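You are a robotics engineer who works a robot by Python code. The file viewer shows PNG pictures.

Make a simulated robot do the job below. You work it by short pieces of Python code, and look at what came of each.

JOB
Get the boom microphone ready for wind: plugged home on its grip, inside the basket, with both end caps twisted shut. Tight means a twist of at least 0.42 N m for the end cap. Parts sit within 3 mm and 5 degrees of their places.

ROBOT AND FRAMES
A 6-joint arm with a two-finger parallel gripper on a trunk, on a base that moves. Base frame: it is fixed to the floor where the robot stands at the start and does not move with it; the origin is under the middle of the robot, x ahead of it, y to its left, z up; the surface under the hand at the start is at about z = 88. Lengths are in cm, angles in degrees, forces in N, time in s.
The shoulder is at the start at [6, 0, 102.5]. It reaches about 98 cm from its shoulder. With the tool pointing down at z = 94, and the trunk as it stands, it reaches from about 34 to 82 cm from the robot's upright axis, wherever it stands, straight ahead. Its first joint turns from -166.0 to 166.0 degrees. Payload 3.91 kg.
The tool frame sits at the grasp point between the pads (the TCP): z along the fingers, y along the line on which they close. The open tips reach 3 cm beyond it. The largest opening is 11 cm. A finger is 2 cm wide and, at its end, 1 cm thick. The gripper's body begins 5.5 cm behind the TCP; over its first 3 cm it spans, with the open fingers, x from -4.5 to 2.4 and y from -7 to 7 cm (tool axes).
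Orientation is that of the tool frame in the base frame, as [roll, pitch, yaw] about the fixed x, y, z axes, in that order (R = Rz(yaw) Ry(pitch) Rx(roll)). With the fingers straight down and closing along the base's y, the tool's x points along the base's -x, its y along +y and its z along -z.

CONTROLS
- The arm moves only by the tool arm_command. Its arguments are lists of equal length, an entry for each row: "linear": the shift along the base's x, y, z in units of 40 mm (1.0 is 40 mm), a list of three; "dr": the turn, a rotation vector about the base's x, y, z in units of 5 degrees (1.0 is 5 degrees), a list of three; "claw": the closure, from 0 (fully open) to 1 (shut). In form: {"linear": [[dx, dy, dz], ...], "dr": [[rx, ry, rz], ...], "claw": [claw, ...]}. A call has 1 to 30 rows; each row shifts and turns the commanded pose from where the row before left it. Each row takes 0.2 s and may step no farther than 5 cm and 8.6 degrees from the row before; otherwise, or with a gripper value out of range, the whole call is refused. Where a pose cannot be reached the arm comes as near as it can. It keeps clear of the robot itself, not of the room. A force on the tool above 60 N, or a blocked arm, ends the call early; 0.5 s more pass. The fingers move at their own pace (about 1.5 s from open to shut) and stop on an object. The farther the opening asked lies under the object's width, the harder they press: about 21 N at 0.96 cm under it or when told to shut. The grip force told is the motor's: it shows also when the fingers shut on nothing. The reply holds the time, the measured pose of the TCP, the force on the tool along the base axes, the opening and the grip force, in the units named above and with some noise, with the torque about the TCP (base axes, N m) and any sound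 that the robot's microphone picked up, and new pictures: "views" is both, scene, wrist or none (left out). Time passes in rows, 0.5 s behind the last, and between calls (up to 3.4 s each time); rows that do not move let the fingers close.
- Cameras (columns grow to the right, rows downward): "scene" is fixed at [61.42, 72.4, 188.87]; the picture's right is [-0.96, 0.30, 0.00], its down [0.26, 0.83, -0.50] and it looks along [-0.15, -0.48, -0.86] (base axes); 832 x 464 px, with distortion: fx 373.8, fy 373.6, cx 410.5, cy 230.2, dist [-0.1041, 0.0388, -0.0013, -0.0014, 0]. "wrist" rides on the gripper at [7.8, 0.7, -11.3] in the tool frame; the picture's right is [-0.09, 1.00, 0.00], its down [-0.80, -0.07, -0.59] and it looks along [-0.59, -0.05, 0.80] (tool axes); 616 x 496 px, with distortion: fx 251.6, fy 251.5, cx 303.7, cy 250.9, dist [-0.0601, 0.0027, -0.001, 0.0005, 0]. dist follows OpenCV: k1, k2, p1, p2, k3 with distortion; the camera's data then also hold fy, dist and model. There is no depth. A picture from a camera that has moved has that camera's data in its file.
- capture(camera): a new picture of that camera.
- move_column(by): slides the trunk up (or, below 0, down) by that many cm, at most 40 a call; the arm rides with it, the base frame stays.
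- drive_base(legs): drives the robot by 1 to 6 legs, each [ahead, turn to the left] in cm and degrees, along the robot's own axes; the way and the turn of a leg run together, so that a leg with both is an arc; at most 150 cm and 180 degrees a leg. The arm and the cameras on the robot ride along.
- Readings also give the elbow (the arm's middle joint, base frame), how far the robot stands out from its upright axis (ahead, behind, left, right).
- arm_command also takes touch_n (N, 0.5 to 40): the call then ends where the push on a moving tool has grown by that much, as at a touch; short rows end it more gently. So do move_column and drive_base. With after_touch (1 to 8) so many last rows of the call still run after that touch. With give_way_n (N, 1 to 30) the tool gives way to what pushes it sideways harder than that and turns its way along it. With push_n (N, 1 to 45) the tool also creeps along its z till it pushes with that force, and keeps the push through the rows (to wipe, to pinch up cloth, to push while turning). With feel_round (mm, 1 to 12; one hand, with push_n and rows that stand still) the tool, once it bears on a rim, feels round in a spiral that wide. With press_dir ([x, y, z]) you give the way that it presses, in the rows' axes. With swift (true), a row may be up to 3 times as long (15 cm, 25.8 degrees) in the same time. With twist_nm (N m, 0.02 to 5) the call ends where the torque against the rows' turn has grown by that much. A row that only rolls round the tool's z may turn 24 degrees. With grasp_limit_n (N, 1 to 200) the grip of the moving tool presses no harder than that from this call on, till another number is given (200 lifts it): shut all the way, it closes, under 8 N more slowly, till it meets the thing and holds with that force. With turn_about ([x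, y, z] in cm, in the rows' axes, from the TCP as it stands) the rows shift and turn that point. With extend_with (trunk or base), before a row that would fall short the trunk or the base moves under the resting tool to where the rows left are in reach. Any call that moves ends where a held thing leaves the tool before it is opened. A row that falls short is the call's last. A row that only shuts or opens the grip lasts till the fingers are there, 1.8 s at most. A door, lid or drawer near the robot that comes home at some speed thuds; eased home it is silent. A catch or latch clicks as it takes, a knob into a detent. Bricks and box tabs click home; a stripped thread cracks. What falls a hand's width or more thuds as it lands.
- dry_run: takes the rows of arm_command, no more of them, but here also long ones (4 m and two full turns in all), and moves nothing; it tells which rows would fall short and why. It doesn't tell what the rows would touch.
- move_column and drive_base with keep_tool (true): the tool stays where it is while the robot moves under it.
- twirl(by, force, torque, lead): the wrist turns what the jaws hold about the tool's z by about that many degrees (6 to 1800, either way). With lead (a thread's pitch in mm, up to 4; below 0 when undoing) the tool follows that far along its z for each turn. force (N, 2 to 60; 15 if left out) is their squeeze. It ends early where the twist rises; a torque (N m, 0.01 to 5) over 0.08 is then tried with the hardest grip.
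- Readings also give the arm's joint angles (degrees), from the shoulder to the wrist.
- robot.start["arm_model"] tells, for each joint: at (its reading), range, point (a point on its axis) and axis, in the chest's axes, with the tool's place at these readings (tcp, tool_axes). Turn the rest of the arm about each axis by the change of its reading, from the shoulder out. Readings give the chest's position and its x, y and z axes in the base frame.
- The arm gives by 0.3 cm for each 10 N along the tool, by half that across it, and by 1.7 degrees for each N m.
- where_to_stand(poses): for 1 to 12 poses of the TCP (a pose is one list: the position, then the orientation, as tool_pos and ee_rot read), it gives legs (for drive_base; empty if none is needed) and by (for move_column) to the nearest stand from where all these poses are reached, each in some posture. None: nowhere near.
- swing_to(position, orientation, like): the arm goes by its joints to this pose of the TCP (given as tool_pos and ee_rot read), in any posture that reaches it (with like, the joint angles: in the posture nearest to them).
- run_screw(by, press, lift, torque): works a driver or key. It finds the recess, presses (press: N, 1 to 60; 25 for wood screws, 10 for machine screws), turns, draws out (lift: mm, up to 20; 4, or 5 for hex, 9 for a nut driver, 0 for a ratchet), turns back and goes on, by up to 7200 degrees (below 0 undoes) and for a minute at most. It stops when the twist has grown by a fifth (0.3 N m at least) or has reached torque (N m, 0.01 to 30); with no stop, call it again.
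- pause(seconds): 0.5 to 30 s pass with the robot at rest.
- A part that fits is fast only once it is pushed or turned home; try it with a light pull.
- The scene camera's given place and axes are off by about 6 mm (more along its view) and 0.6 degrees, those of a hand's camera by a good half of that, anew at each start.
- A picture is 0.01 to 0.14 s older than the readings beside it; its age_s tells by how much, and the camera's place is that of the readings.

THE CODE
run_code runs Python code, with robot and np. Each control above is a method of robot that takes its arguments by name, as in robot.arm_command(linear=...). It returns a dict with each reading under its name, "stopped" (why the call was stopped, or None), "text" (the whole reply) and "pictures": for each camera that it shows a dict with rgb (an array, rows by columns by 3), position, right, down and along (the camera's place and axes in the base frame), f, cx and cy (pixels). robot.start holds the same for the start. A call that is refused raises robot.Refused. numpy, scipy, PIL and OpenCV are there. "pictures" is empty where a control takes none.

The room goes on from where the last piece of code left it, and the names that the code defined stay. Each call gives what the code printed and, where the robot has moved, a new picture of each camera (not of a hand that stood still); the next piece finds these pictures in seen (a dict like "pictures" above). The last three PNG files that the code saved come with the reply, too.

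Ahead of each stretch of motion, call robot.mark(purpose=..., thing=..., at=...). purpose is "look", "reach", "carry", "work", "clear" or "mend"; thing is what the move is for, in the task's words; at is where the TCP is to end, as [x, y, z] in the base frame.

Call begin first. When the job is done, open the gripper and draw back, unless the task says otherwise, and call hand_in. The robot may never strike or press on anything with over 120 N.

Request:
begin()

```text
The code runs in /workdir/runs/start0.
t: 0.0
tool_pos: [29.05, 36.25, 123.71]
ee_rot: [-179.9, 0.0, 180.0]
wrist_force: [-0.5, -0.2, 0.4]
moment: [0.01, 0.01, -0.02]
finger_gap: 10.99
gripper_force: 0.0
joint angles: [-57.7, 2.7, 0.0, 90.2, 0.0, 87.2, 57.7]
elbow: [9.27, 4.45, 142.23]
trunk travel left (down, up): [-45.0, 16.0]
robot x, y, heading: [0.09, 0.65, -0.0]
stands out: [34.2, 26.0, 43.2, 26.3]
chest position: [0.04, 0.13, 102.53]
chest axes: [[1.0, 0.0, 0.0], [0.0, 1.0, -0.0001], [0.0, 0.0001, 1.0]]
at 0 s; pictures: scene, wrist
```

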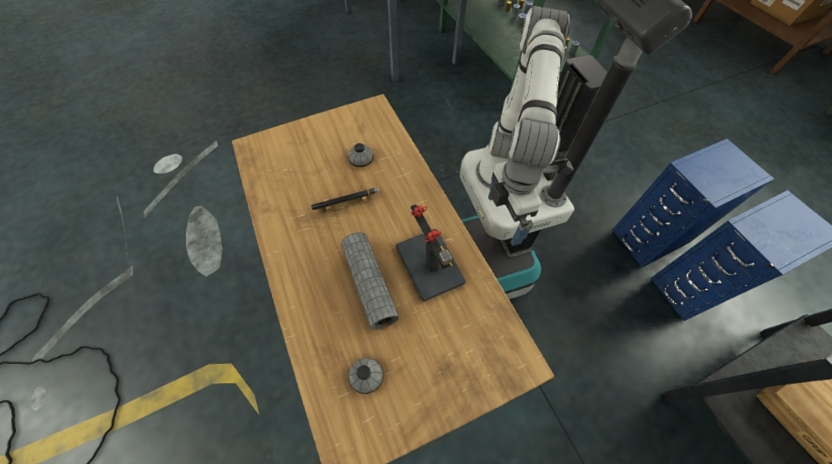

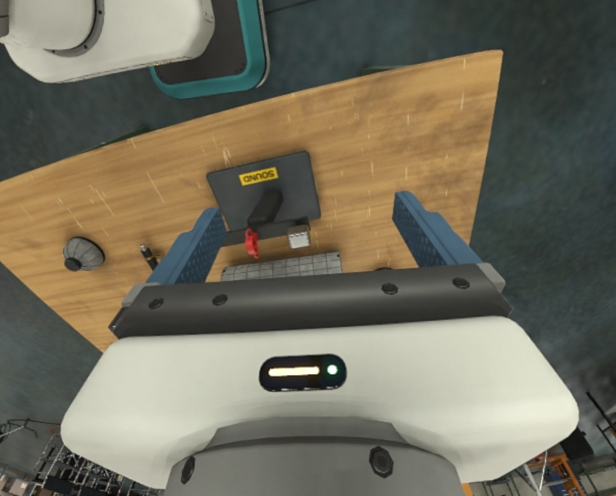

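```python
import cv2, json
from PIL import Image
S=robot.start
print({k:(v if k not in('pictures',) else None) for k,v in S.items()})
for k,p in S['pictures'].items():
    print(k,{a:b for a,b in p.items() if a!='rgb'})
def crop(p,box,s,name):
    im=Image.fromarray(p['rgb'] if isinstance(p,dict) else p).crop(box)
    im=im.resize((im.width*s,im.height*s),Image.BICUBIC); im.save(name)
sc=S['pictures']['scene']; w0=S['pictures']['wrist']
crop(sc,(290,120,490,410),4,'a.png')
crop(sc,(380,190,480,310),9,'b.png')
crop(w0,(40,130,420,300),4,'c.png')
```

```text
{'stopped': None, 'text': 't: 0.0\ntool_pos: [29.05, 36.25, 123.71]\nee_rot: [-179.9, 0.0, 180.0]\nwrist_force: [-0.5, -0.2, 0.4]\nmoment: [0.01, 0.01, -0.02]\nfinger_gap: 10.99\ngripper_force: 0.0\njoint angles: [-57.7, 2.7, 0.0, 90.2, 0.0, 87.2, 57.7]\nelbow: [9.27, 4.45, 142.23]\ntrunk travel left (down, up): [-45.0, 16.0]\nrobot x, y, heading: [0.09, 0.65, -0.0]\nstands out: [34.2, 26.0, 43.2, 26.3]\nchest position: [0.04, 0.13, 102.53]\nchest axes: [[1.0, 0.0, 0.0], [0.0, 1.0, -0.0001], [0.0, 0.0001, 1.0]]', 't': 0.0, 'tool_pos': [29.05, 36.25, 123.71], 'ee_rot': [-179.9, 0.0, 180.0], 'wrist_force': [-0.5, -0.2, 0.4], 'moment': [0.01, 0.01, -0.02], 'finger_gap': 10.99, 'gripper_force': 0.0, 'joint angles': [-57.7, 2.7, 0.0, 90.2, 0.0, 87.2, 57.7], 'elbow': [9.27, 4.45, 142.23], 'trunk travel left (down, up)': [-45.0, 16.0], 'robot x, y, heading': [0.09, 0.65, -0.0], 'stands out': [34.2, 26.0, 43.2, 26.3], 'chest position': [0.04, 0.13, 102.53], 'chest axes': [[1.0, 0.0, 0.0], [0.0, 1.0, -0.0001], [0.0, 0.0001, 1.0]], 'pictures': None, 'arm_model': {'at': [-57.66, 2.68, 0.0, 90.16, 0.0, 87.16, 57.66], 'range': [[-164.0, 164.0], [-84.0, 118.0], [0.0, 0.0], [2.0, 147.0], [-164.0, 164.0], [-115.0, 115.0], [-172.0, 172.0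]], 'point': [[6.0, -0.01, -15.98], [6.0, -0.01, 0.02], [6.3, 0.47, 12.0], [9.02, 4.76, 39.8], [15.44, 14.91, 42.99], [28.88, 36.14, 41.74], [28.88, 36.14, 34.74]], 'axis': [[0.0, 0.0001, -1.0], [-0.8449, 0.5349, 0.0], [0.0, 0.0, 0.0], [-0.8449, 0.5349, 0.0], [0.5342, 0.8439, -0.0494], [-0.8449, 0.5349, 0.0], [0.0001, 0.0001, -1.0]], 'slides': [False, False, False, False, False, False, False], 'tcp': [28.88, 36.14, 21.24], 'tool_axes': [[-1.0, 0.0, -0.0001], [0.0, 1.0, 0.0001], [0.0001, 0.0001, -1.0]]}}
scene {'position': array([ 61.42,  72.4 , 188.87]), 'right': array([-0.9553,  0.2955,  0.    ]), 'down': array([ 0.2552,  0.8251, -0.504 ]), 'along': array([-0.1489, -0.4815, -0.8637]), 'f': 373.8, 'cx': 410.5, 'cy': 230.2, 'fy': 373.6, 'dist': array([-0.1041,  0.0388, -0.0013, -0.0014,  0.    ]), 'model': 'radial', 'age_s': 0.113}
wrist {'position': array([ 21.07,  36.95, 134.84]), 'right': array([8.86e-02, 9.96e-01, 5.00e-04]), 'down': array([ 0.8007, -0.0716,  0.5948]), 'along': array([ 0.5925, -0.0523, -0.8039]), 'f': 251.6, 'cx': 303.7, 'cy': 250.9, 'fy': 251.5, 'dist': array([-0.0601,  0.0027, -0.001 ,  0.0005,  0.    ]), 'model': 'radial', 'age_s': 0.05}
at 0 s; pictures: a.png, b.png, c.png
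```

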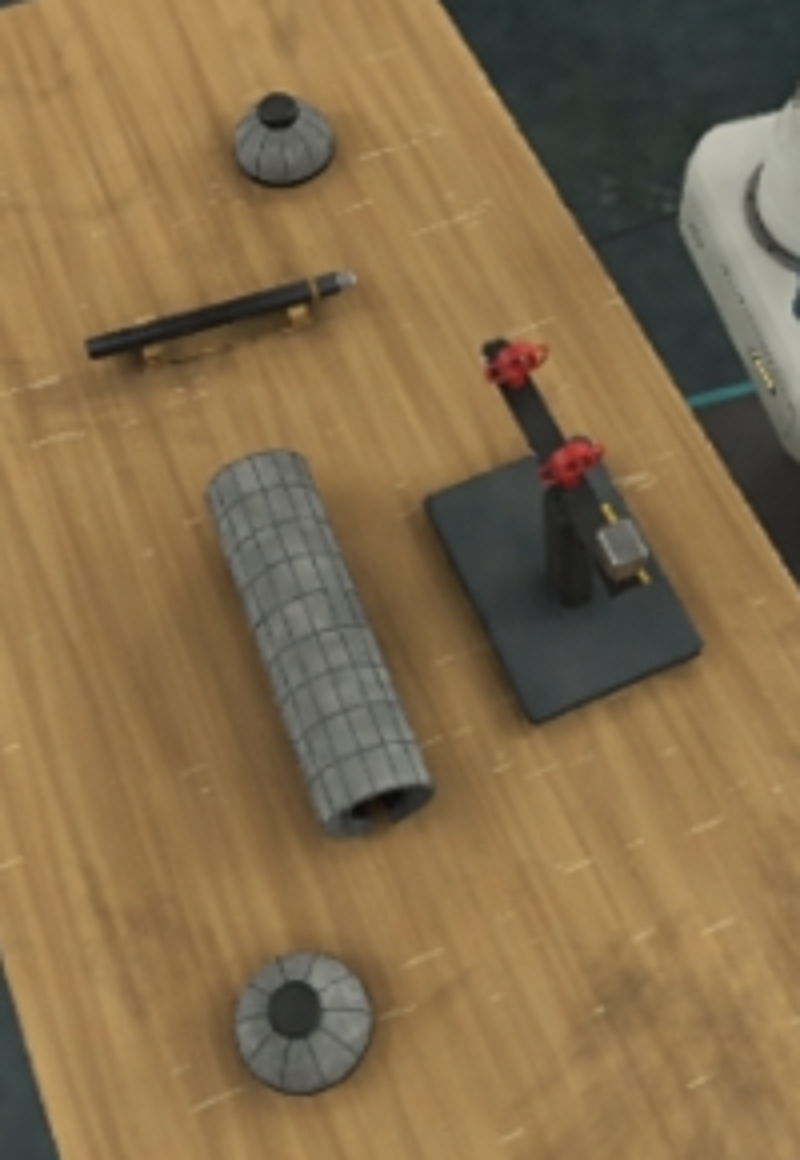

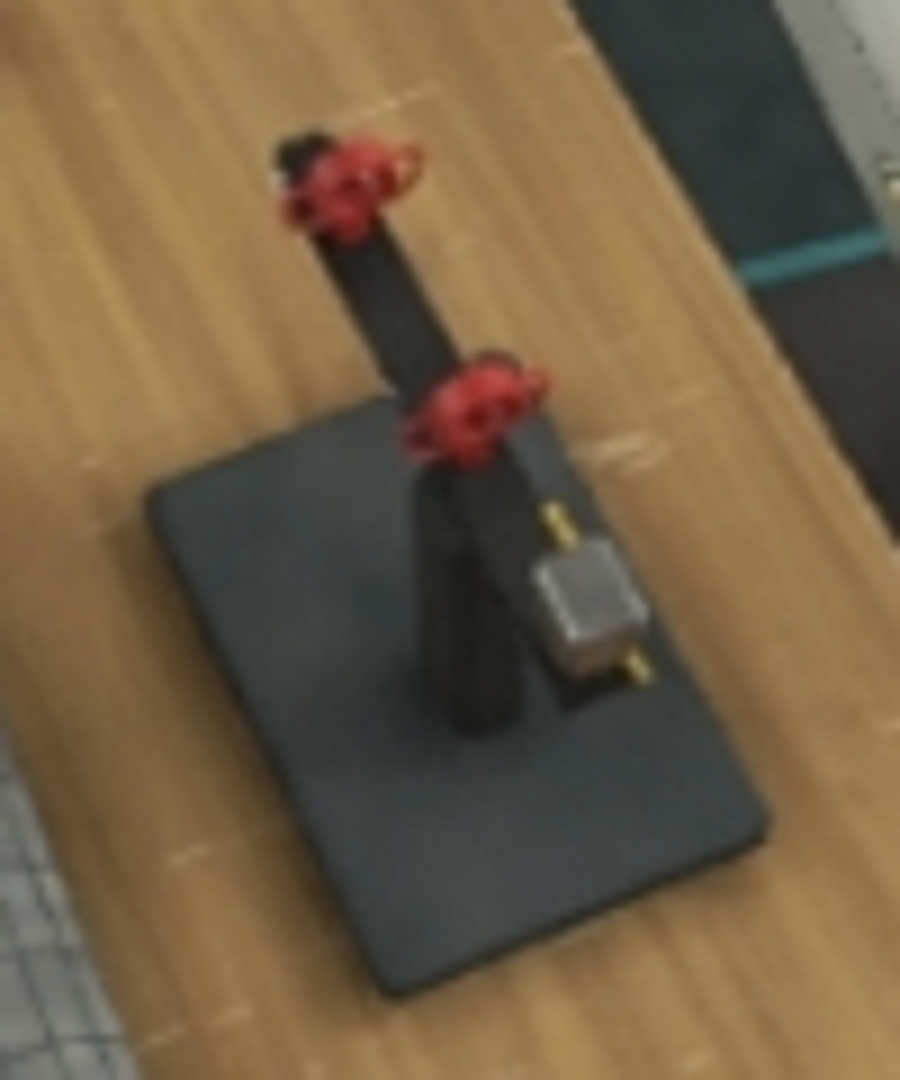

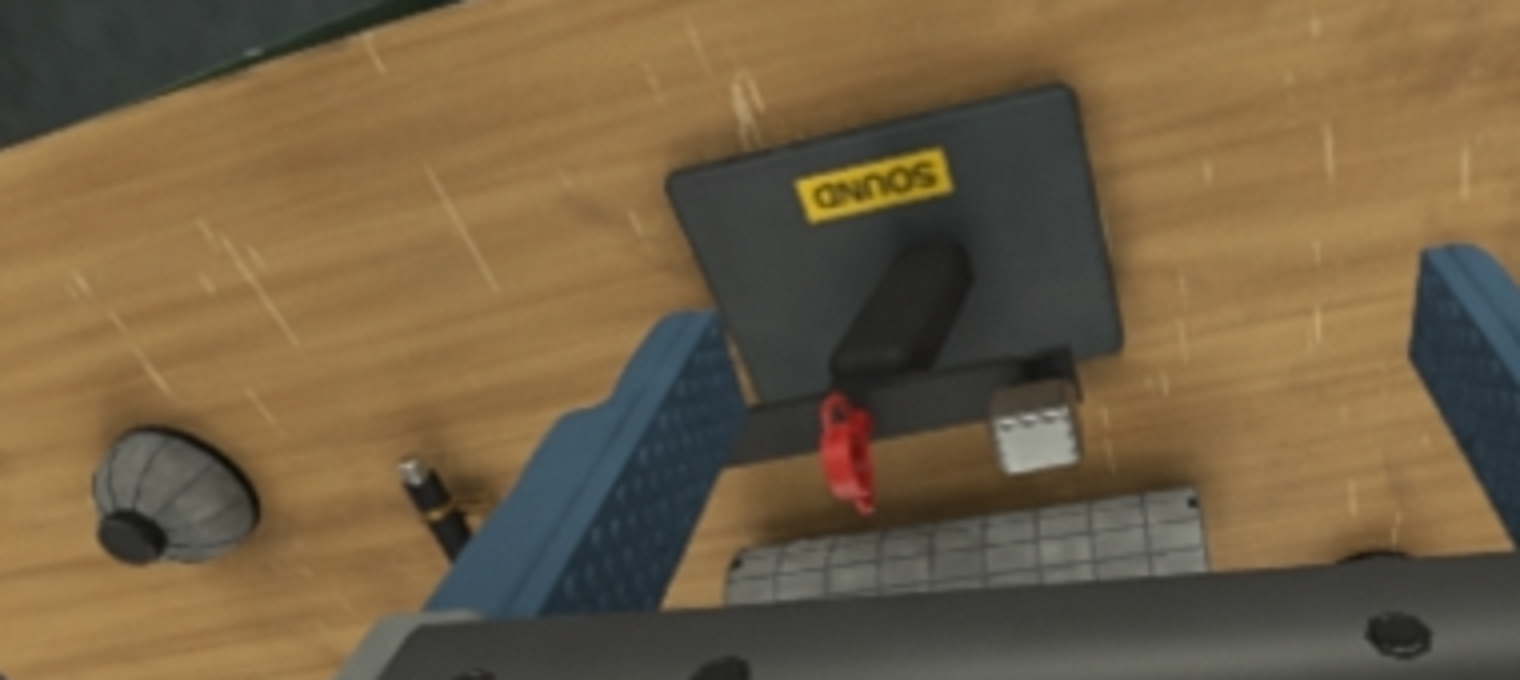

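```python
from scipy.spatial.transform import Rotation as Rot
np.set_printoptions(precision=2,suppress=True,linewidth=160)
def Kof(p): return np.array([[p['f'],0,p['cx']],[0,p.get('fy',p['f']),p['cy']],[0,0,1.]])
def Rof(p):
    M=np.array([p['right'],p['down'],p['along']],float).T
    u,s,vt=np.linalg.svd(M); return u@vt
def ray(p,uv):
    n=cv2.undistortPointsIter(np.array([[uv]],float),Kof(p),np.array(p['dist'],float),None,None,(cv2.TERM_CRITERIA_COUNT|cv2.TERM_CRITERIA_EPS,50,1e-9))[0,0]
    d=Rof(p)@np.array([n[0],n[1],1.]); return np.array(p['position'],float),d/np.linalg.norm(d)
def onz(p,uv,z):
    o,d=ray(p,uv); return o+d*(z-o[2])/d[2]
def onplane(p,uv,p0,n):
    o,d=ray(p,uv); return o+d*np.dot(np.array(p0)-o,n)/np.dot(d,n)
def proj(p,X):
    X=np.atleast_2d(np.array(X,float)); Y=(X-p['position'])@Rof(p)
    uv,_=cv2.projectPoints(Y,np.zeros(3),np.zeros(3),Kof(p),np.array(p['dist'],float)); return uv[:,0]
def tri(*obs):
    A=np.zeros((3,3));b=np.zeros(3);L=[]
    for p,uv in obs:
        o,d=ray(p,uv);M=np.eye(3)-np.outer(d,d);A+=M;b+=M@o;L.append((M,o))
    X=np.linalg.solve(A,b); return X,np.array([np.linalg.norm(M@(X-o)) for M,o in L])
def avg(cam,n=6):
    ps=[robot.capture(camera=cam)['pictures'][cam] for i in range(n)]
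    p=dict(ps[0]); p['rgb']=np.clip(np.mean([q['rgb'].astype(float) for q in ps],0)+.5,0,255).astype(np.uint8)
    for k in('position','right','down','along'): p[k]=np.mean([q[k] for q in ps],0)
    return p
def zoom(p,box,s,name,gam=1.0,grid=10,pts=None):
    a=p['rgb'][box[1]:box[3],box[0]:box[2]]
    a=(255*(a/255.)**gam).astype(np.uint8)
    a=cv2.resize(a,None,fx=s,fy=s,interpolation=cv2.INTER_CUBIC).copy()
    if grid:
        for u in range(-(-box[0]//grid)*grid,box[2],grid):
            x=int((u-box[0]+.5)*s); cv2.line(a,(x,0),(x,8),(255,255,0),1); 
            if (u//grid)%2==0 or grid*s>45: cv2.putText(a,str(u),(x-12,20),0,.4,(255,255,0),1)
        for v in range(-(-box[1]//grid)*grid,box[3],grid):
            y=int((v-box[1]+.5)*s); cv2.line(a,(0,y),(8,y),(255,255,0),1); 
            if (v//grid)%2==0 or grid*s>45: cv2.putText(a,str(v),(10,y+4),0,.4,(255,255,0),1)
    if pts is not None:
        for u,v in pts: cv2.circle(a,(int((u-box[0]+.5)*s),int((v-box[1]+.5)*s)),1,(0,255,0),-1)
    Image.fromarray(a).save(name)
def cp(box,s,x,y): return (box[0]+x/s-.5, box[1]+y/s-.5)
r=robot.capture(camera='scene'); print(r['text'])
sc=avg('scene',8); w0=avg('wrist',8)
bs=(380,190,480,310); bw=(40,130,420,300)
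print('plate corner',tri((sc,cp(bs,9,770,825)),(w0,cp(bw,4,1072,85))))
print('plate corner2',tri((sc,cp(bs,9,392,990)),(w0,cp(bw,4,1122,345))))
print('socket top',tri((sc,cp(bs,9,590,590)),(w0,cp(bw,4,1038,445))))
print('ring',tri((sc,cp(bs,9,475,410)),(w0,cp(bw,4,848,455))))
ba=(290,120,490,410)
print('knob',tri((sc,cp(ba,4,277,107)),(w0,cp(bw,4,128,538))))
print('mic plug',tri((sc,cp(ba,4,352,278)),(w0,cp(bw,4,410,463))))
print('table corner',tri((sc,(553,376)),(w0,(503,50))))
for n,uv,z in [('mic tip',(90,350),91),('basket a',(260,475),94),('basket b',(378,808),92),('cap2',(293,1005),94),('cap2 base',(303,1023),88),('cap1 base',(283,145),88)]:
    print(n,onz(sc,cp(ba,4,*uv),z))
for uv in [(553,376),(384,95),(232,141)]: print(onz(sc,uv,88))
zoom(sc,(330,220,410,340),9,'a.png',.7)
zoom(sc,(300,135,390,225),11,'b.png',.7)
zoom(w0,(200,140,350,290),7,'c.png',.6)
```

```text
taken
plate corner (array([33.61, 36.65, 86.56]), array([0.12, 0.12]))
plate corner2 (array([47.27, 38.34, 86.83]), array([0.21, 0.21]))
socket top (array([ 40.94,  34.81, 105.12]), array([0.33, 0.33]))
ring (array([ 41.75,  27.57, 103.64]), array([0.38, 0.38]))
knob (array([ 51.73, -19.91,  91.83]), array([0.41, 0.41]))
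mic plug (array([49.88, -2.16, 89.  ]), array([0.46, 0.46]))
table corner (array([20.26, 69.35, 85.37]), array([0.19, 0.19]))
mic tip [71.82  0.51 91.  ]
basket a [61.42 17.29 94.  ]
basket b [59.66 43.04 92.  ]
cap2 [67.94 54.08 94.  ]
cap2 base [68.01 54.22 88.  ]
cap1 base [ 52.03 -18.4   88.  ]
[21.49 69.35 88.  ]
[ 35.57 -47.16  88.  ]
[ 96.36 -40.42  88.  ]
at 0 s; pictures: a.png, b.png, c.png
```

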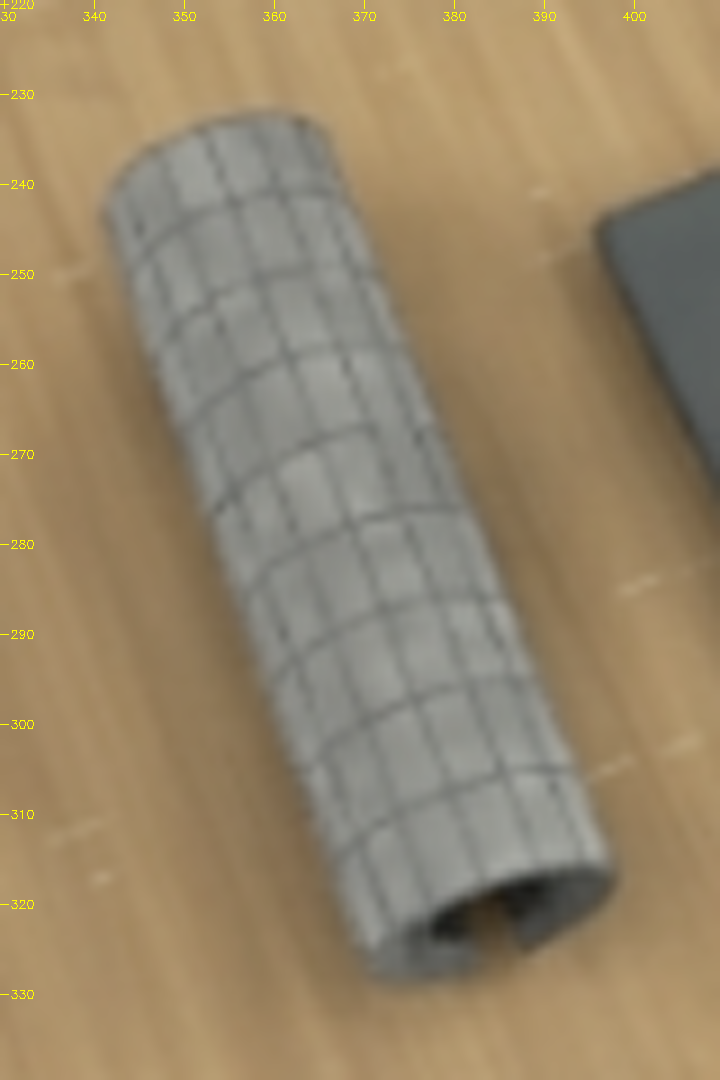

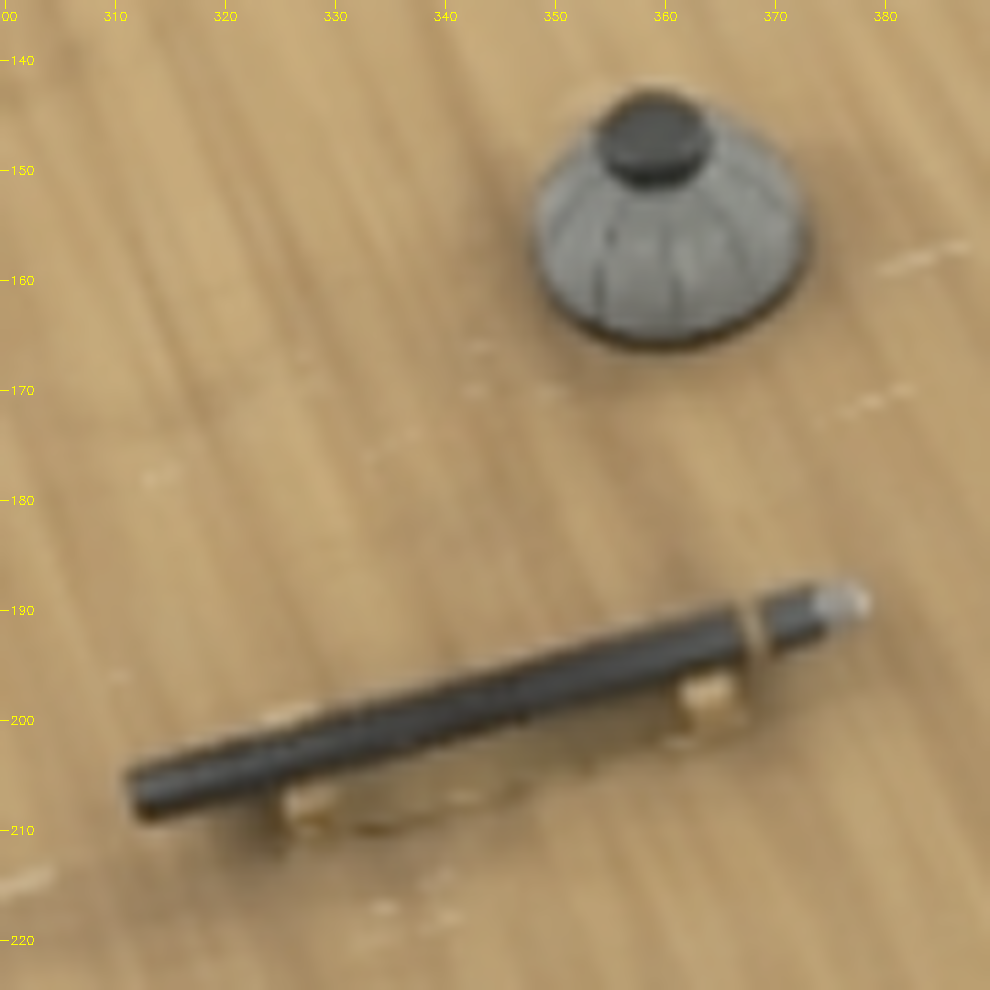

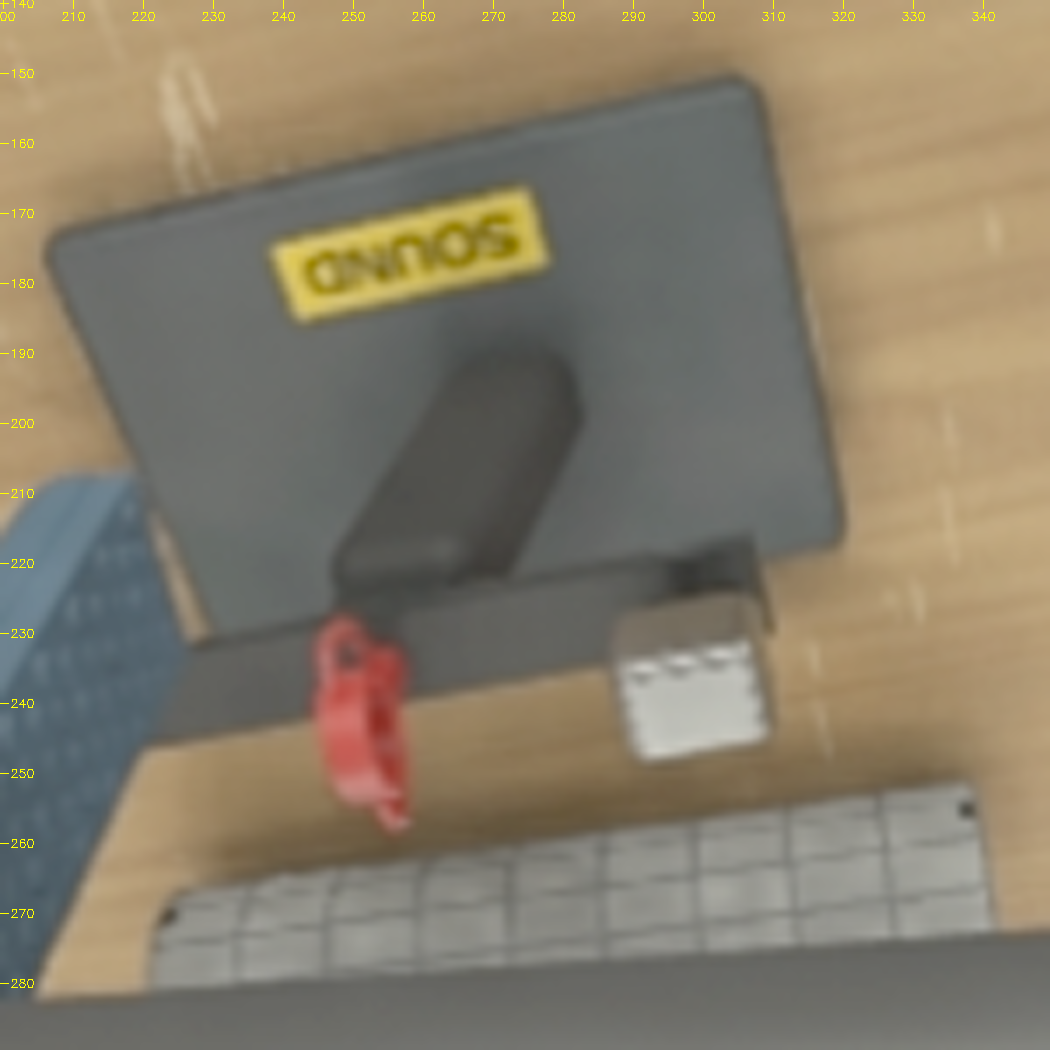

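```python
AM=S['arm_model']; CH0=np.array(S['chest position'])
def fk(q,ch=CH0):
    p=np.array(AM['tcp']);R=np.array(AM['tool_axes']).T
    for i in range(6,-1,-1):
        ax=np.array(AM['axis'][i])
        if np.linalg.norm(ax)<.5: continue
        Q=Rot.from_rotvec(ax/np.linalg.norm(ax)*np.radians(q[i]-AM['at'][i])).as_matrix(); o=np.array(AM['point'][i])
        p=o+Q@(p-o);R=Q@R
    return p+ch,R
from scipy.optimize import least_squares
IDX=[0,1,3,4,5,6]
def ik(p,R,q0,ch=CH0):
    def f(x):
        q=np.zeros(7);q[IDX]=x;a,B=fk(q,ch)
        return np.r_[a-p,Rot.from_matrix(B@R.T).as_rotvec()*30]
    s=least_squares(f,np.array(q0,float)[IDX]);q=np.zeros(7);q[IDX]=s.x
    return q,np.linalg.norm(s.fun)
def Rr(r): return Rot.from_euler('xyz',r['ee_rot'],degrees=True).as_matrix()
U=np.array([0,0,1.])
def hd(az): return np.array([np.cos(np.radians(az)),np.sin(np.radians(az)),0])
def Rt(az,t,roll=0):
    # camera side toward azimuth az; fingers lean by t from straight down toward az
    a=hd(az);t=np.radians(t);z=-U*np.cos(t)+a*np.sin(t);x=a*np.cos(t)+U*np.sin(t)
    return np.array([x,np.cross(z,x),z]).T@Rot.from_euler('z',roll,degrees=True).as_matrix()
q0=S['joint angles']
print(fk(q0))
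for n,p,R in [('look',(43,22,117),Rt(182,0)),('look2',(50,8,111),Rt(185,5)),('mic',(70,0.3,90.5),Rt(187,25)),('mic',(70,0.3,90.5),Rt(187,30)),('ins0',(46,-7,104),Rt(97,28)),('ins1',(43.3,14.5,104),Rt(97,28)),
   ('basket',(61,30,91),Rt(187,0)),('b0',(46,-4,104),Rt(187,0)),('b0r',(39,54,104),Rt(187,0)),('b1',(42,24,104),Rt(187,0)),('cap1',(52,-19,92),Rt(180,0)),('cap2',(68,54,92),Rt(218,0)),
   ('capf',(44,4,104),Rt(97,90))]:
    print(n,*ik(np.array(p,float),R,q0))
for roll in (-135,-90,-45,0,45,90,135,180):
    print('capr',roll,*ik(np.array((39.5,45,104.)),Rt(277,90,roll),[-60,30,0,60,60,90,0]))
print(tri((sc,(362.0,147.2)),(w0,cp(bw,4,128,538))))
print(onz(sc,cp(bs,9,352,185),104),onz(sc,cp(bs,9,475,410),104),onz(sc,cp(bs,9,590,590),105.5))
```

```text
(array([ 28.88,  36.27, 123.73]), array([[-1., -0., -0.],
       [ 0.,  1., -0.],
       [ 0., -0., -1.]]))
look [-30.62   3.29   0.    99.9   -0.    76.81  28.62] 2.2575263321953097e-14
look2 [ -9.96   9.88   0.   101.36   0.45  73.74   4.81] 7.469572204965449e-09
mic [-0.97 60.59  0.   50.55 -2.55 93.74 -5.63] 1.784557988765849e-14
mic [ -1.1   64.82   0.    43.26  -3.01 101.77  -5.73] 7.597132642643045e-13
ins0 [ 22.08  12.35   0.   113.7   25.82  70.42  48.59] 2.7799525051136337e-12
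ins1 [ -7.14   5.14   0.   123.13  34.13  56.78  69.79] 1.8508442543553576e-14
basket [-28.53  42.77   0.    81.75  -0.    55.49  21.53] 2.3293590754823392e-14
b0 [  5.89   5.19   0.   118.79  -0.    56.03 -12.89] 4.128599858572371e-12
b0r [-58.54  36.51   0.    71.66   0.    71.83  51.54] 3.5912883812690626e-14
b1 [-33.58   9.11   0.   113.83   0.    57.07  26.58] 2.565646615068727e-13
cap1 [ 22.59  26.8    0.   109.31  -0.    43.89 -22.59] 1.4883673176330196e-10
cap2 [-41.    77.6    0.    11.23   0.    86.42   3.  ] 4.41977199379804
capf [ 22.16  30.27   0.   122.57  63.6  102.85  24.13] 5.637409101984449e-13
capr -135 [-64.6  103.64   0.   -30.84  65.   216.24 -75.04] 4.274920861393729e-12
capr -90 [-64.6   63.26   0.    53.33 125.19 220.96  43.04] 1.1109920154808416e-08
capr -45 [-64.6  103.64   0.   -30.85  65.   216.24  14.96] 1.2675106295023356e-10
capr 0 [-64.6  103.64   0.   -30.85  65.   216.24  59.96] 1.7611560835882225e-14
capr 45 [-64.6   63.27   0.    53.31 -54.82 139.05  -1.97] 1.3067327950383725e-11
capr 90 [-64.6   63.27   0.    53.3  -54.82 139.05  43.02] 3.815071908464808e-09
capr 135 [-64.6   63.27   0.    53.3  -54.82 139.05  88.02] 3.496640277437205e-10
capr 180 [ -64.59  103.64    0.    -30.84   65.    216.24 -120.03] 1.0837317855912327e-13
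(array([ 50.84, -18.11,  93.06]), array([0.52, 0.52]))
[ 42.81  19.68 104.  ] [ 41.79  28.17 104.  ] [ 40.94  35.32 105.5 ]
at 0 s; pictures: none, as the robot has not moved
```

```python
from scipy.spatial.transform import Slerp
from scipy.interpolate import PchipInterpolator
cmd={'p':np.array(S['tool_pos'],float),'R':Rr(S),'claw':0.0}
last=S; LOG=[]
def short(r):
    keys=['t','tool_pos','ee_rot','wrist_force','moment','finger_gap','gripper_force','joint angles','chest position']
    print('stopped:',r['stopped'],'|',' '.join(f"{k}={r.get(k)}" for k in keys))
    for l in r['text'].split('\n'):
        if l.split(':')[0] not in keys+['elbow','trunk travel left (down, up)','robot x, y, heading','stands out','chest axes']: print('   >',l)
def plan(wps,v=3.2,w=7.0,ease=True,n=None):
    P=np.array([cmd['p']]+[np.array(a[0],float) for a in wps]);Rs=Rot.from_matrix(np.array([cmd['R']]+[a[1] for a in wps]))
    d=[max(np.linalg.norm(P[i+1]-P[i])/v,np.degrees((Rs[i+1]*Rs[i].inv()).magnitude())/w,1e-3) for i in range(len(wps))]
    s=np.r_[0,np.cumsum(d)]
    f=PchipInterpolator(s,P) if len(wps)>1 else (lambda x: P[0]+np.outer(x/s[-1],P[1]-P[0]))
    if n is None: n=max(1,int(np.ceil(s[-1]))+(2 if ease and s[-1]>2 else 0))
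    wt=np.ones(n)
    if ease and n>=5: wt[[0,-1]]=.33;wt[[1,-2]]=.67
    x=np.minimum(np.cumsum(wt)/wt.sum()*s[-1],s[-1])
    return list(zip(f(x),Slerp(s,Rs)(x).as_matrix()))
def rows(poses):
    p,R=cmd['p'],cmd['R'];L=[];D=[]
    for a,B in poses:
        L.append(((a-p)/4).tolist());D.append((np.degrees(Rot.from_matrix(B@R.T).as_rotvec())/5).tolist());p,R=a,B
    return L,D
def send(poses,claw=None,hold=0,quiet=False,**kw):
    global last
    poses=list(poses)+[poses[-1]]*hold
    L,D=rows(poses);n=len(L)
    C=[cmd['claw']]*n if claw is None else ([float(claw)]*n if np.isscalar(claw) else [float(c) for c in claw]+[float(claw[-1])]*(n-len(claw)))
    r=robot.arm_command(linear=L,dr=D,claw=C,**kw);last=r;LOG.append(r)
    cmd['claw']=C[-1]
    if r['stopped'] or any(k in kw for k in('push_n','give_way_n')): cmd['p'],cmd['R']=np.array(r['tool_pos'],float),Rr(r)
    else: cmd['p'],cmd['R']=np.array(poses[-1][0],float),poses[-1][1]
    if not quiet: short(r)
    return r
def go(wps,claw=None,v=3.2,w=7.0,hold=0,ease=True,n=None,**kw): return send(plan(wps,v,w,ease,n),claw,hold,**kw)
def dry(wps,**kw):
    L,D=rows(plan(wps,**kw));print(len(L),robot.dry_run(linear=L,dr=D,claw=[cmd['claw']]*len(L))['text'])
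def wavg(n=6):
    p=avg('wrist',n);p['tp']=np.array(last['tool_pos'],float);p['tR']=Rr(last);return p
w0['tp']=np.array(S['tool_pos']);w0['tR']=Rr(S)
robot.mark(purpose='reach',thing='microphone',at=[70,0.3,90.5])
r=go([((41,21,116),Rt(183,0))])
w1=wavg();Image.fromarray(w1['rgb']).resize((1232,992),Image.BICUBIC).save('a.png')
```

```text
stopped: None | t=2.3 tool_pos=[40.88, 20.98, 116.07] ee_rot=[180.0, 0.1, -177.2] wrist_force=[-0.1, -1.3, -0.3] moment=[-0.02, 0.02, 0.02] finger_gap=10.99 gripper_force=0.1 joint angles=[-30.8, 0.2, 0.0, 104.8, 0.1, 74.9, 27.9] chest position=[0.05, 0.13, 102.53]
   > joints allow a turn about the tool's z of: [140.0, -200.0]
at 2 s; pictures: scene, wrist, a.png
```

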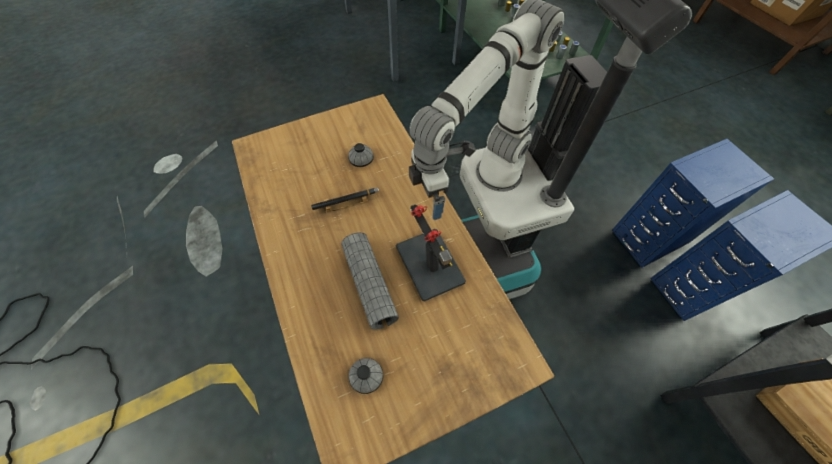

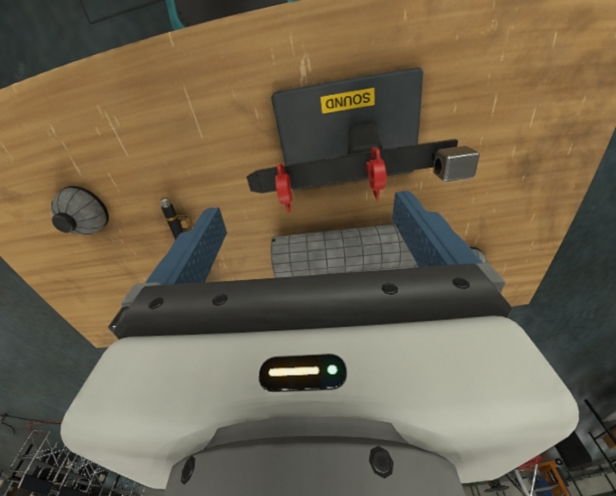

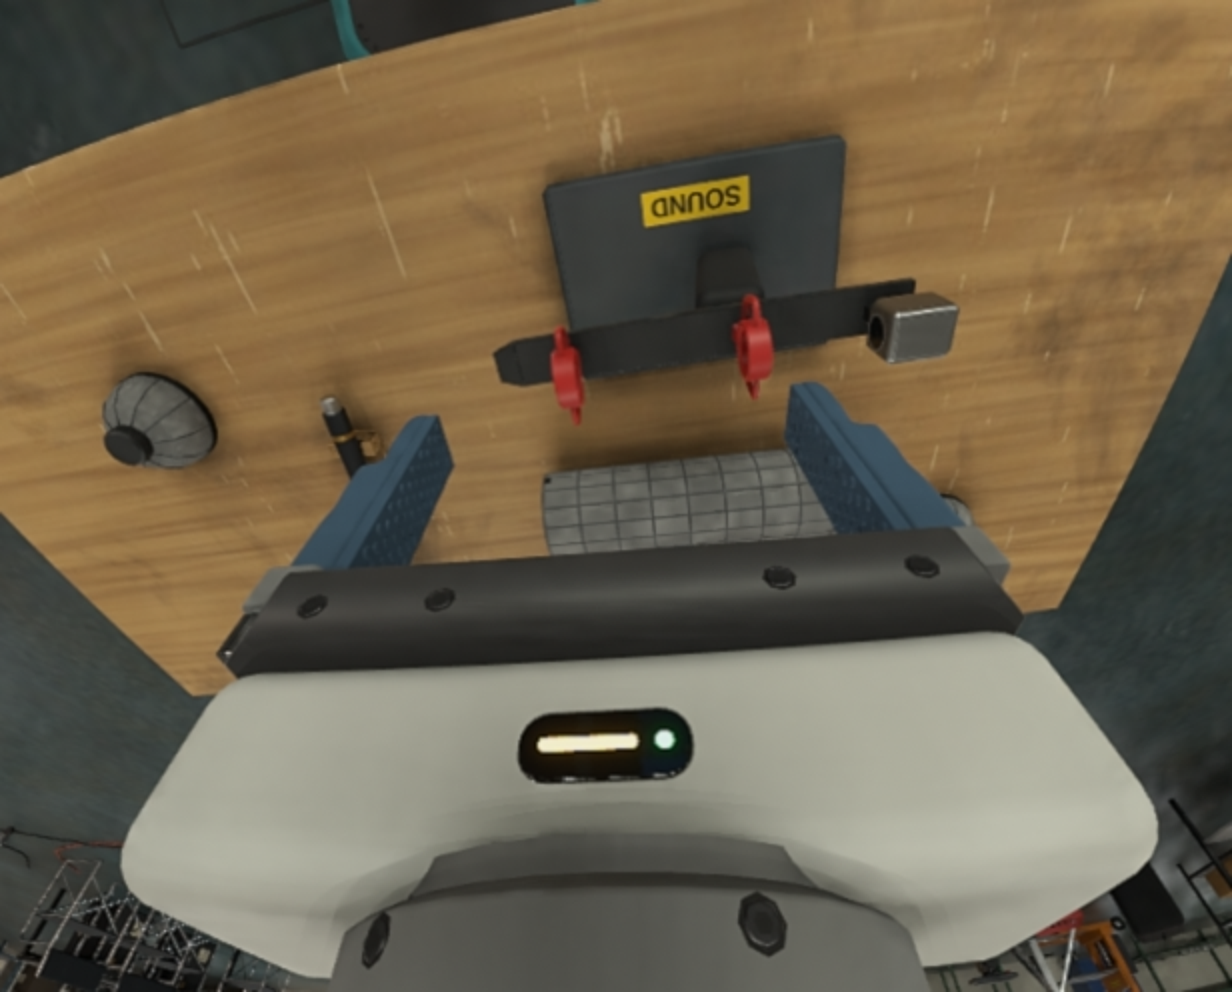

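```python
zoom(w1,(240,150,320,220),13,'a.png',.6)
zoom(w1,(355,125,490,210),9,'b.png',.6)
print({k:v for k,v in w1.items() if k!='rgb'})
ps=[robot.capture(camera='wrist') for i in range(4)]
for q in ps: print(q.keys(), q['pictures']['wrist']['position'],q['pictures']['wrist']['along'].tolist())
for pos,R in [((46,8,110),Rt(185,3)),((45,7,109),Rt(187,0)),((48,6,108),Rt(187,0))]:
    p=dict(w1);Rc=w1['tR'].T@Rof(w1);tc=w1['tR'].T@(w1['position']-w1['tp'])
    p['position']=np.array(pos)+R@tc;p['right'],p['down'],p['along']=(R@Rc).T
    print(pos,proj(p,[(42.8,19,104),(41.8,27.6,104),(41,33.5,104),(50,-2,89),(60,17,92)]).round(0).tolist())
print(Rc,tc)
```

```text
{'position': array([ 33.08,  21.27, 127.41]), 'right': array([0.04, 1.  , 0.  ]), 'down': array([ 0.8 , -0.03,  0.59]), 'along': array([ 0.59, -0.02, -0.8 ]), 'f': 251.6, 'cx': 303.7, 'cy': 250.9, 'fy': 251.5, 'dist': array([-0.06,  0.  , -0.  ,  0.  ,  0.  ]), 'model': 'radial', 'age_s': 0.025, 'tp': array([ 40.88,  20.98, 116.07]), 'tR': array([[-1.  , -0.05,  0.  ],
       [-0.05,  1.  ,  0.  ],
       [-0.  ,  0.  , -1.  ]])}
dict_keys(['stopped', 'text', 'taken', 'pictures']) [ 33.08  21.27 127.41] [0.5946, -0.0198, -0.8038]
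dict_keys(['stopped', 'text', 'taken', 'pictures']) [ 33.08  21.27 127.41] [0.5946, -0.0198, -0.8038]
dict_keys(['stopped', 'text', 'taken', 'pictures']) [ 33.08  21.27 127.41] [0.5946, -0.0198, -0.8038]
dict_keys(['stopped', 'text', 'taken', 'pictures']) [ 33.08  21.27 127.41] [0.5946, -0.0198, -0.8038]
(46, 8, 110) [[461.0, 159.0], [577.0, 149.0], [647.0, 144.0], [229.0, 186.0], [365.0, 260.0]]
(45, 7, 109) [[478.0, 180.0], [592.0, 174.0], [659.0, 171.0], [233.0, 185.0], [368.0, 263.0]]
(48, 6, 108) [[523.0, 140.0], [644.0, 137.0], [710.0, 136.0], [236.0, 165.0], [381.0, 251.0]]
[[-0.09 -0.8  -0.59]
 [ 1.   -0.07 -0.05]
 [-0.   -0.59  0.8 ]] [  7.76   0.67 -11.35]
at 2 s; pictures: a.png, b.png
```

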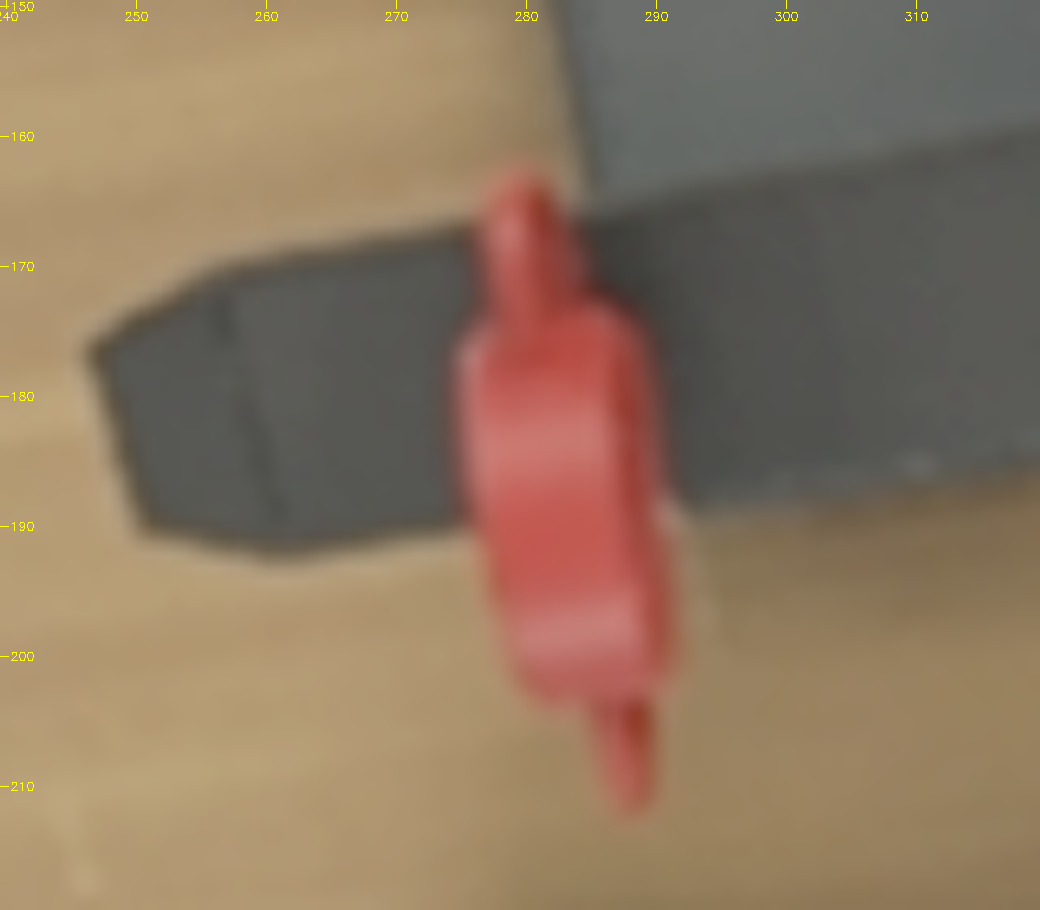

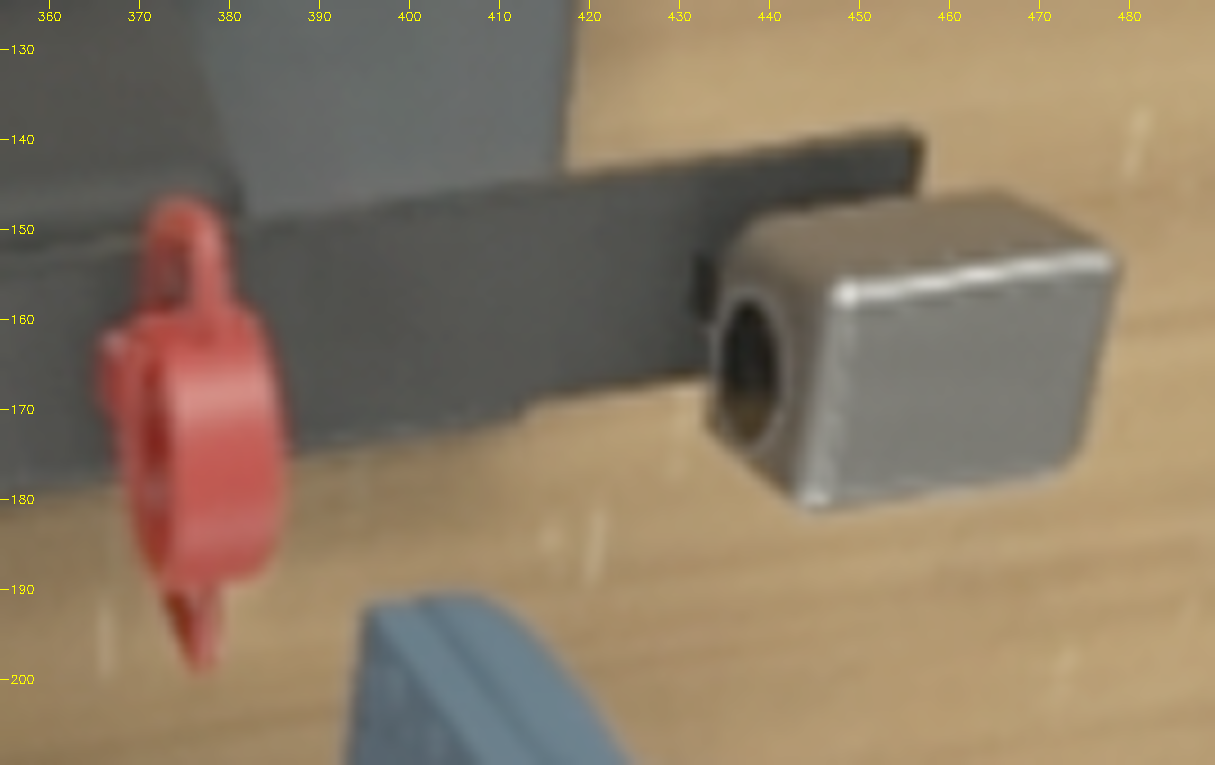

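```python
def vcam(pos,R):
    p=dict(w1);p['position']=np.array(pos)+R@tc;p['right'],p['down'],p['along']=(R@Rc).T;return p
print(proj(vcam((47,10,112),Rt(194,0)),[(42.8,19,104),(41.8,27.6,104),(41,33.5,104),(50,-2,89),(60,17,92)]).round(0).tolist())
r=go([((47,10,112),Rt(194,0))])
w2=wavg();zoom(w2,(370,100,616,250),5,'a.png',.6)
```

```text
[[429.0, 153.0], [532.0, 161.0], [594.0, 166.0], [210.0, 151.0], [335.0, 243.0]]
stopped: None | t=4.2 tool_pos=[46.82, 9.72, 112.02] ee_rot=[179.7, -0.1, -166.2] wrist_force=[-0.7, -0.3, -0.4] moment=[0.04, 0.02, 0.01] finger_gap=10.99 gripper_force=0.0 joint angles=[-13.2, 3.3, 0.0, 107.8, 0.3, 69.0, -0.7] chest position=[0.04, 0.13, 102.53]
   > joints allow a turn about the tool's z of: [170.0, -170.0]
at 4 s; pictures: scene, wrist, a.png
```

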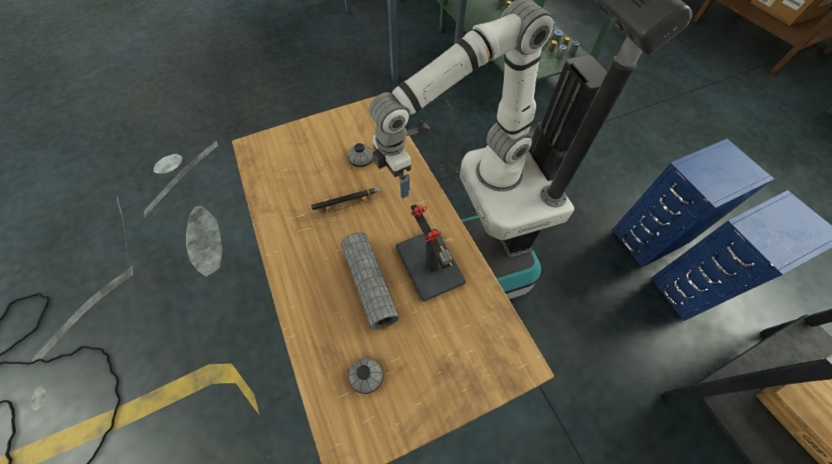

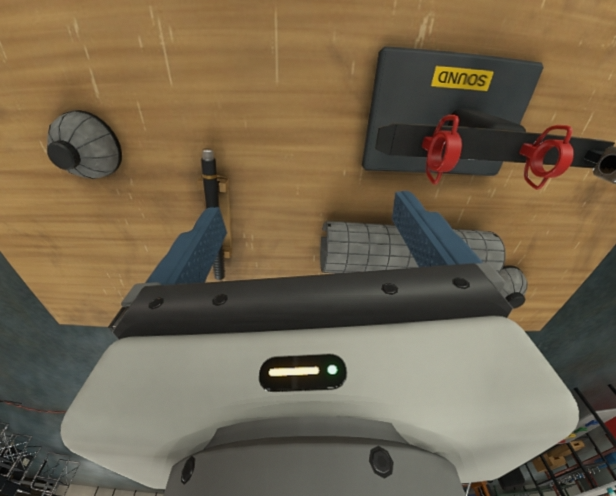

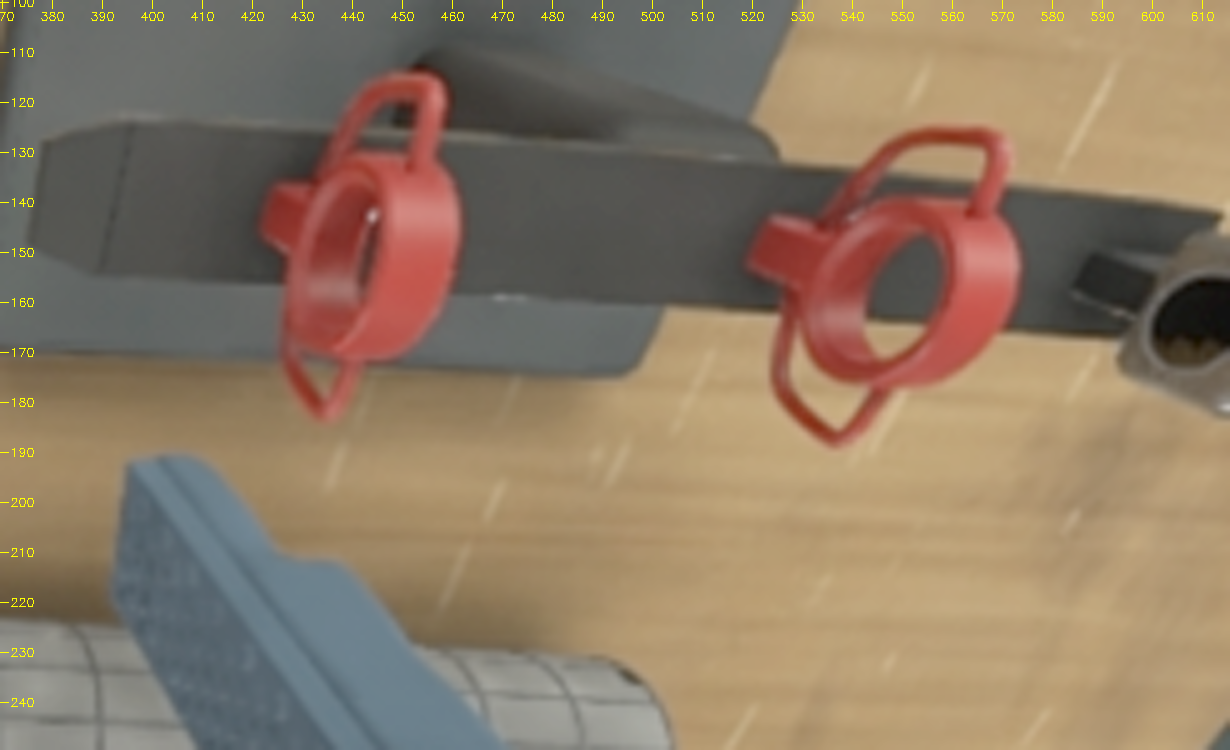

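```python
def ortho(p,z,x0=20,x1=90,y0=-35,y1=70,s=8):
    xs=np.arange(x0,x1,1/s);ys=np.arange(y0,y1,1/s)
    X,Y=np.meshgrid(xs,ys,indexing='ij');P=np.c_[X.ravel(),Y.ravel(),np.full(X.size,z)]
    Yc=(P-p['position'])@Rof(p);x=Yc[:,0]/Yc[:,2];y=Yc[:,1]/Yc[:,2];k1,k2,p1,p2,_=p['dist'];r2=x*x+y*y;g=1+k1*r2+k2*r2*r2
    u=p['f']*(x*g+2*p1*x*y+p2*(r2+2*x*x))+p['cx'];v=p['fy']*(y*g+p1*(r2+2*y*y)+2*p2*x*y)+p['cy']
    u[(Yc[:,2]<=0)|(r2>5)]=-10
    u=u.reshape(X.shape).astype(np.float32);v=v.reshape(X.shape).astype(np.float32)
    return cv2.remap(p['rgb'],u,v,cv2.INTER_CUBIC),u,v
zoom(w1,(305,78,390,122),12,'a.png',.8)
zoom(w2,(420,55,505,100),12,'b.png',.8)
zoom(w2,(180,135,250,290),7,'c.png',.6)
```

```text
at 4 s; pictures: a.png, b.png, c.png
```

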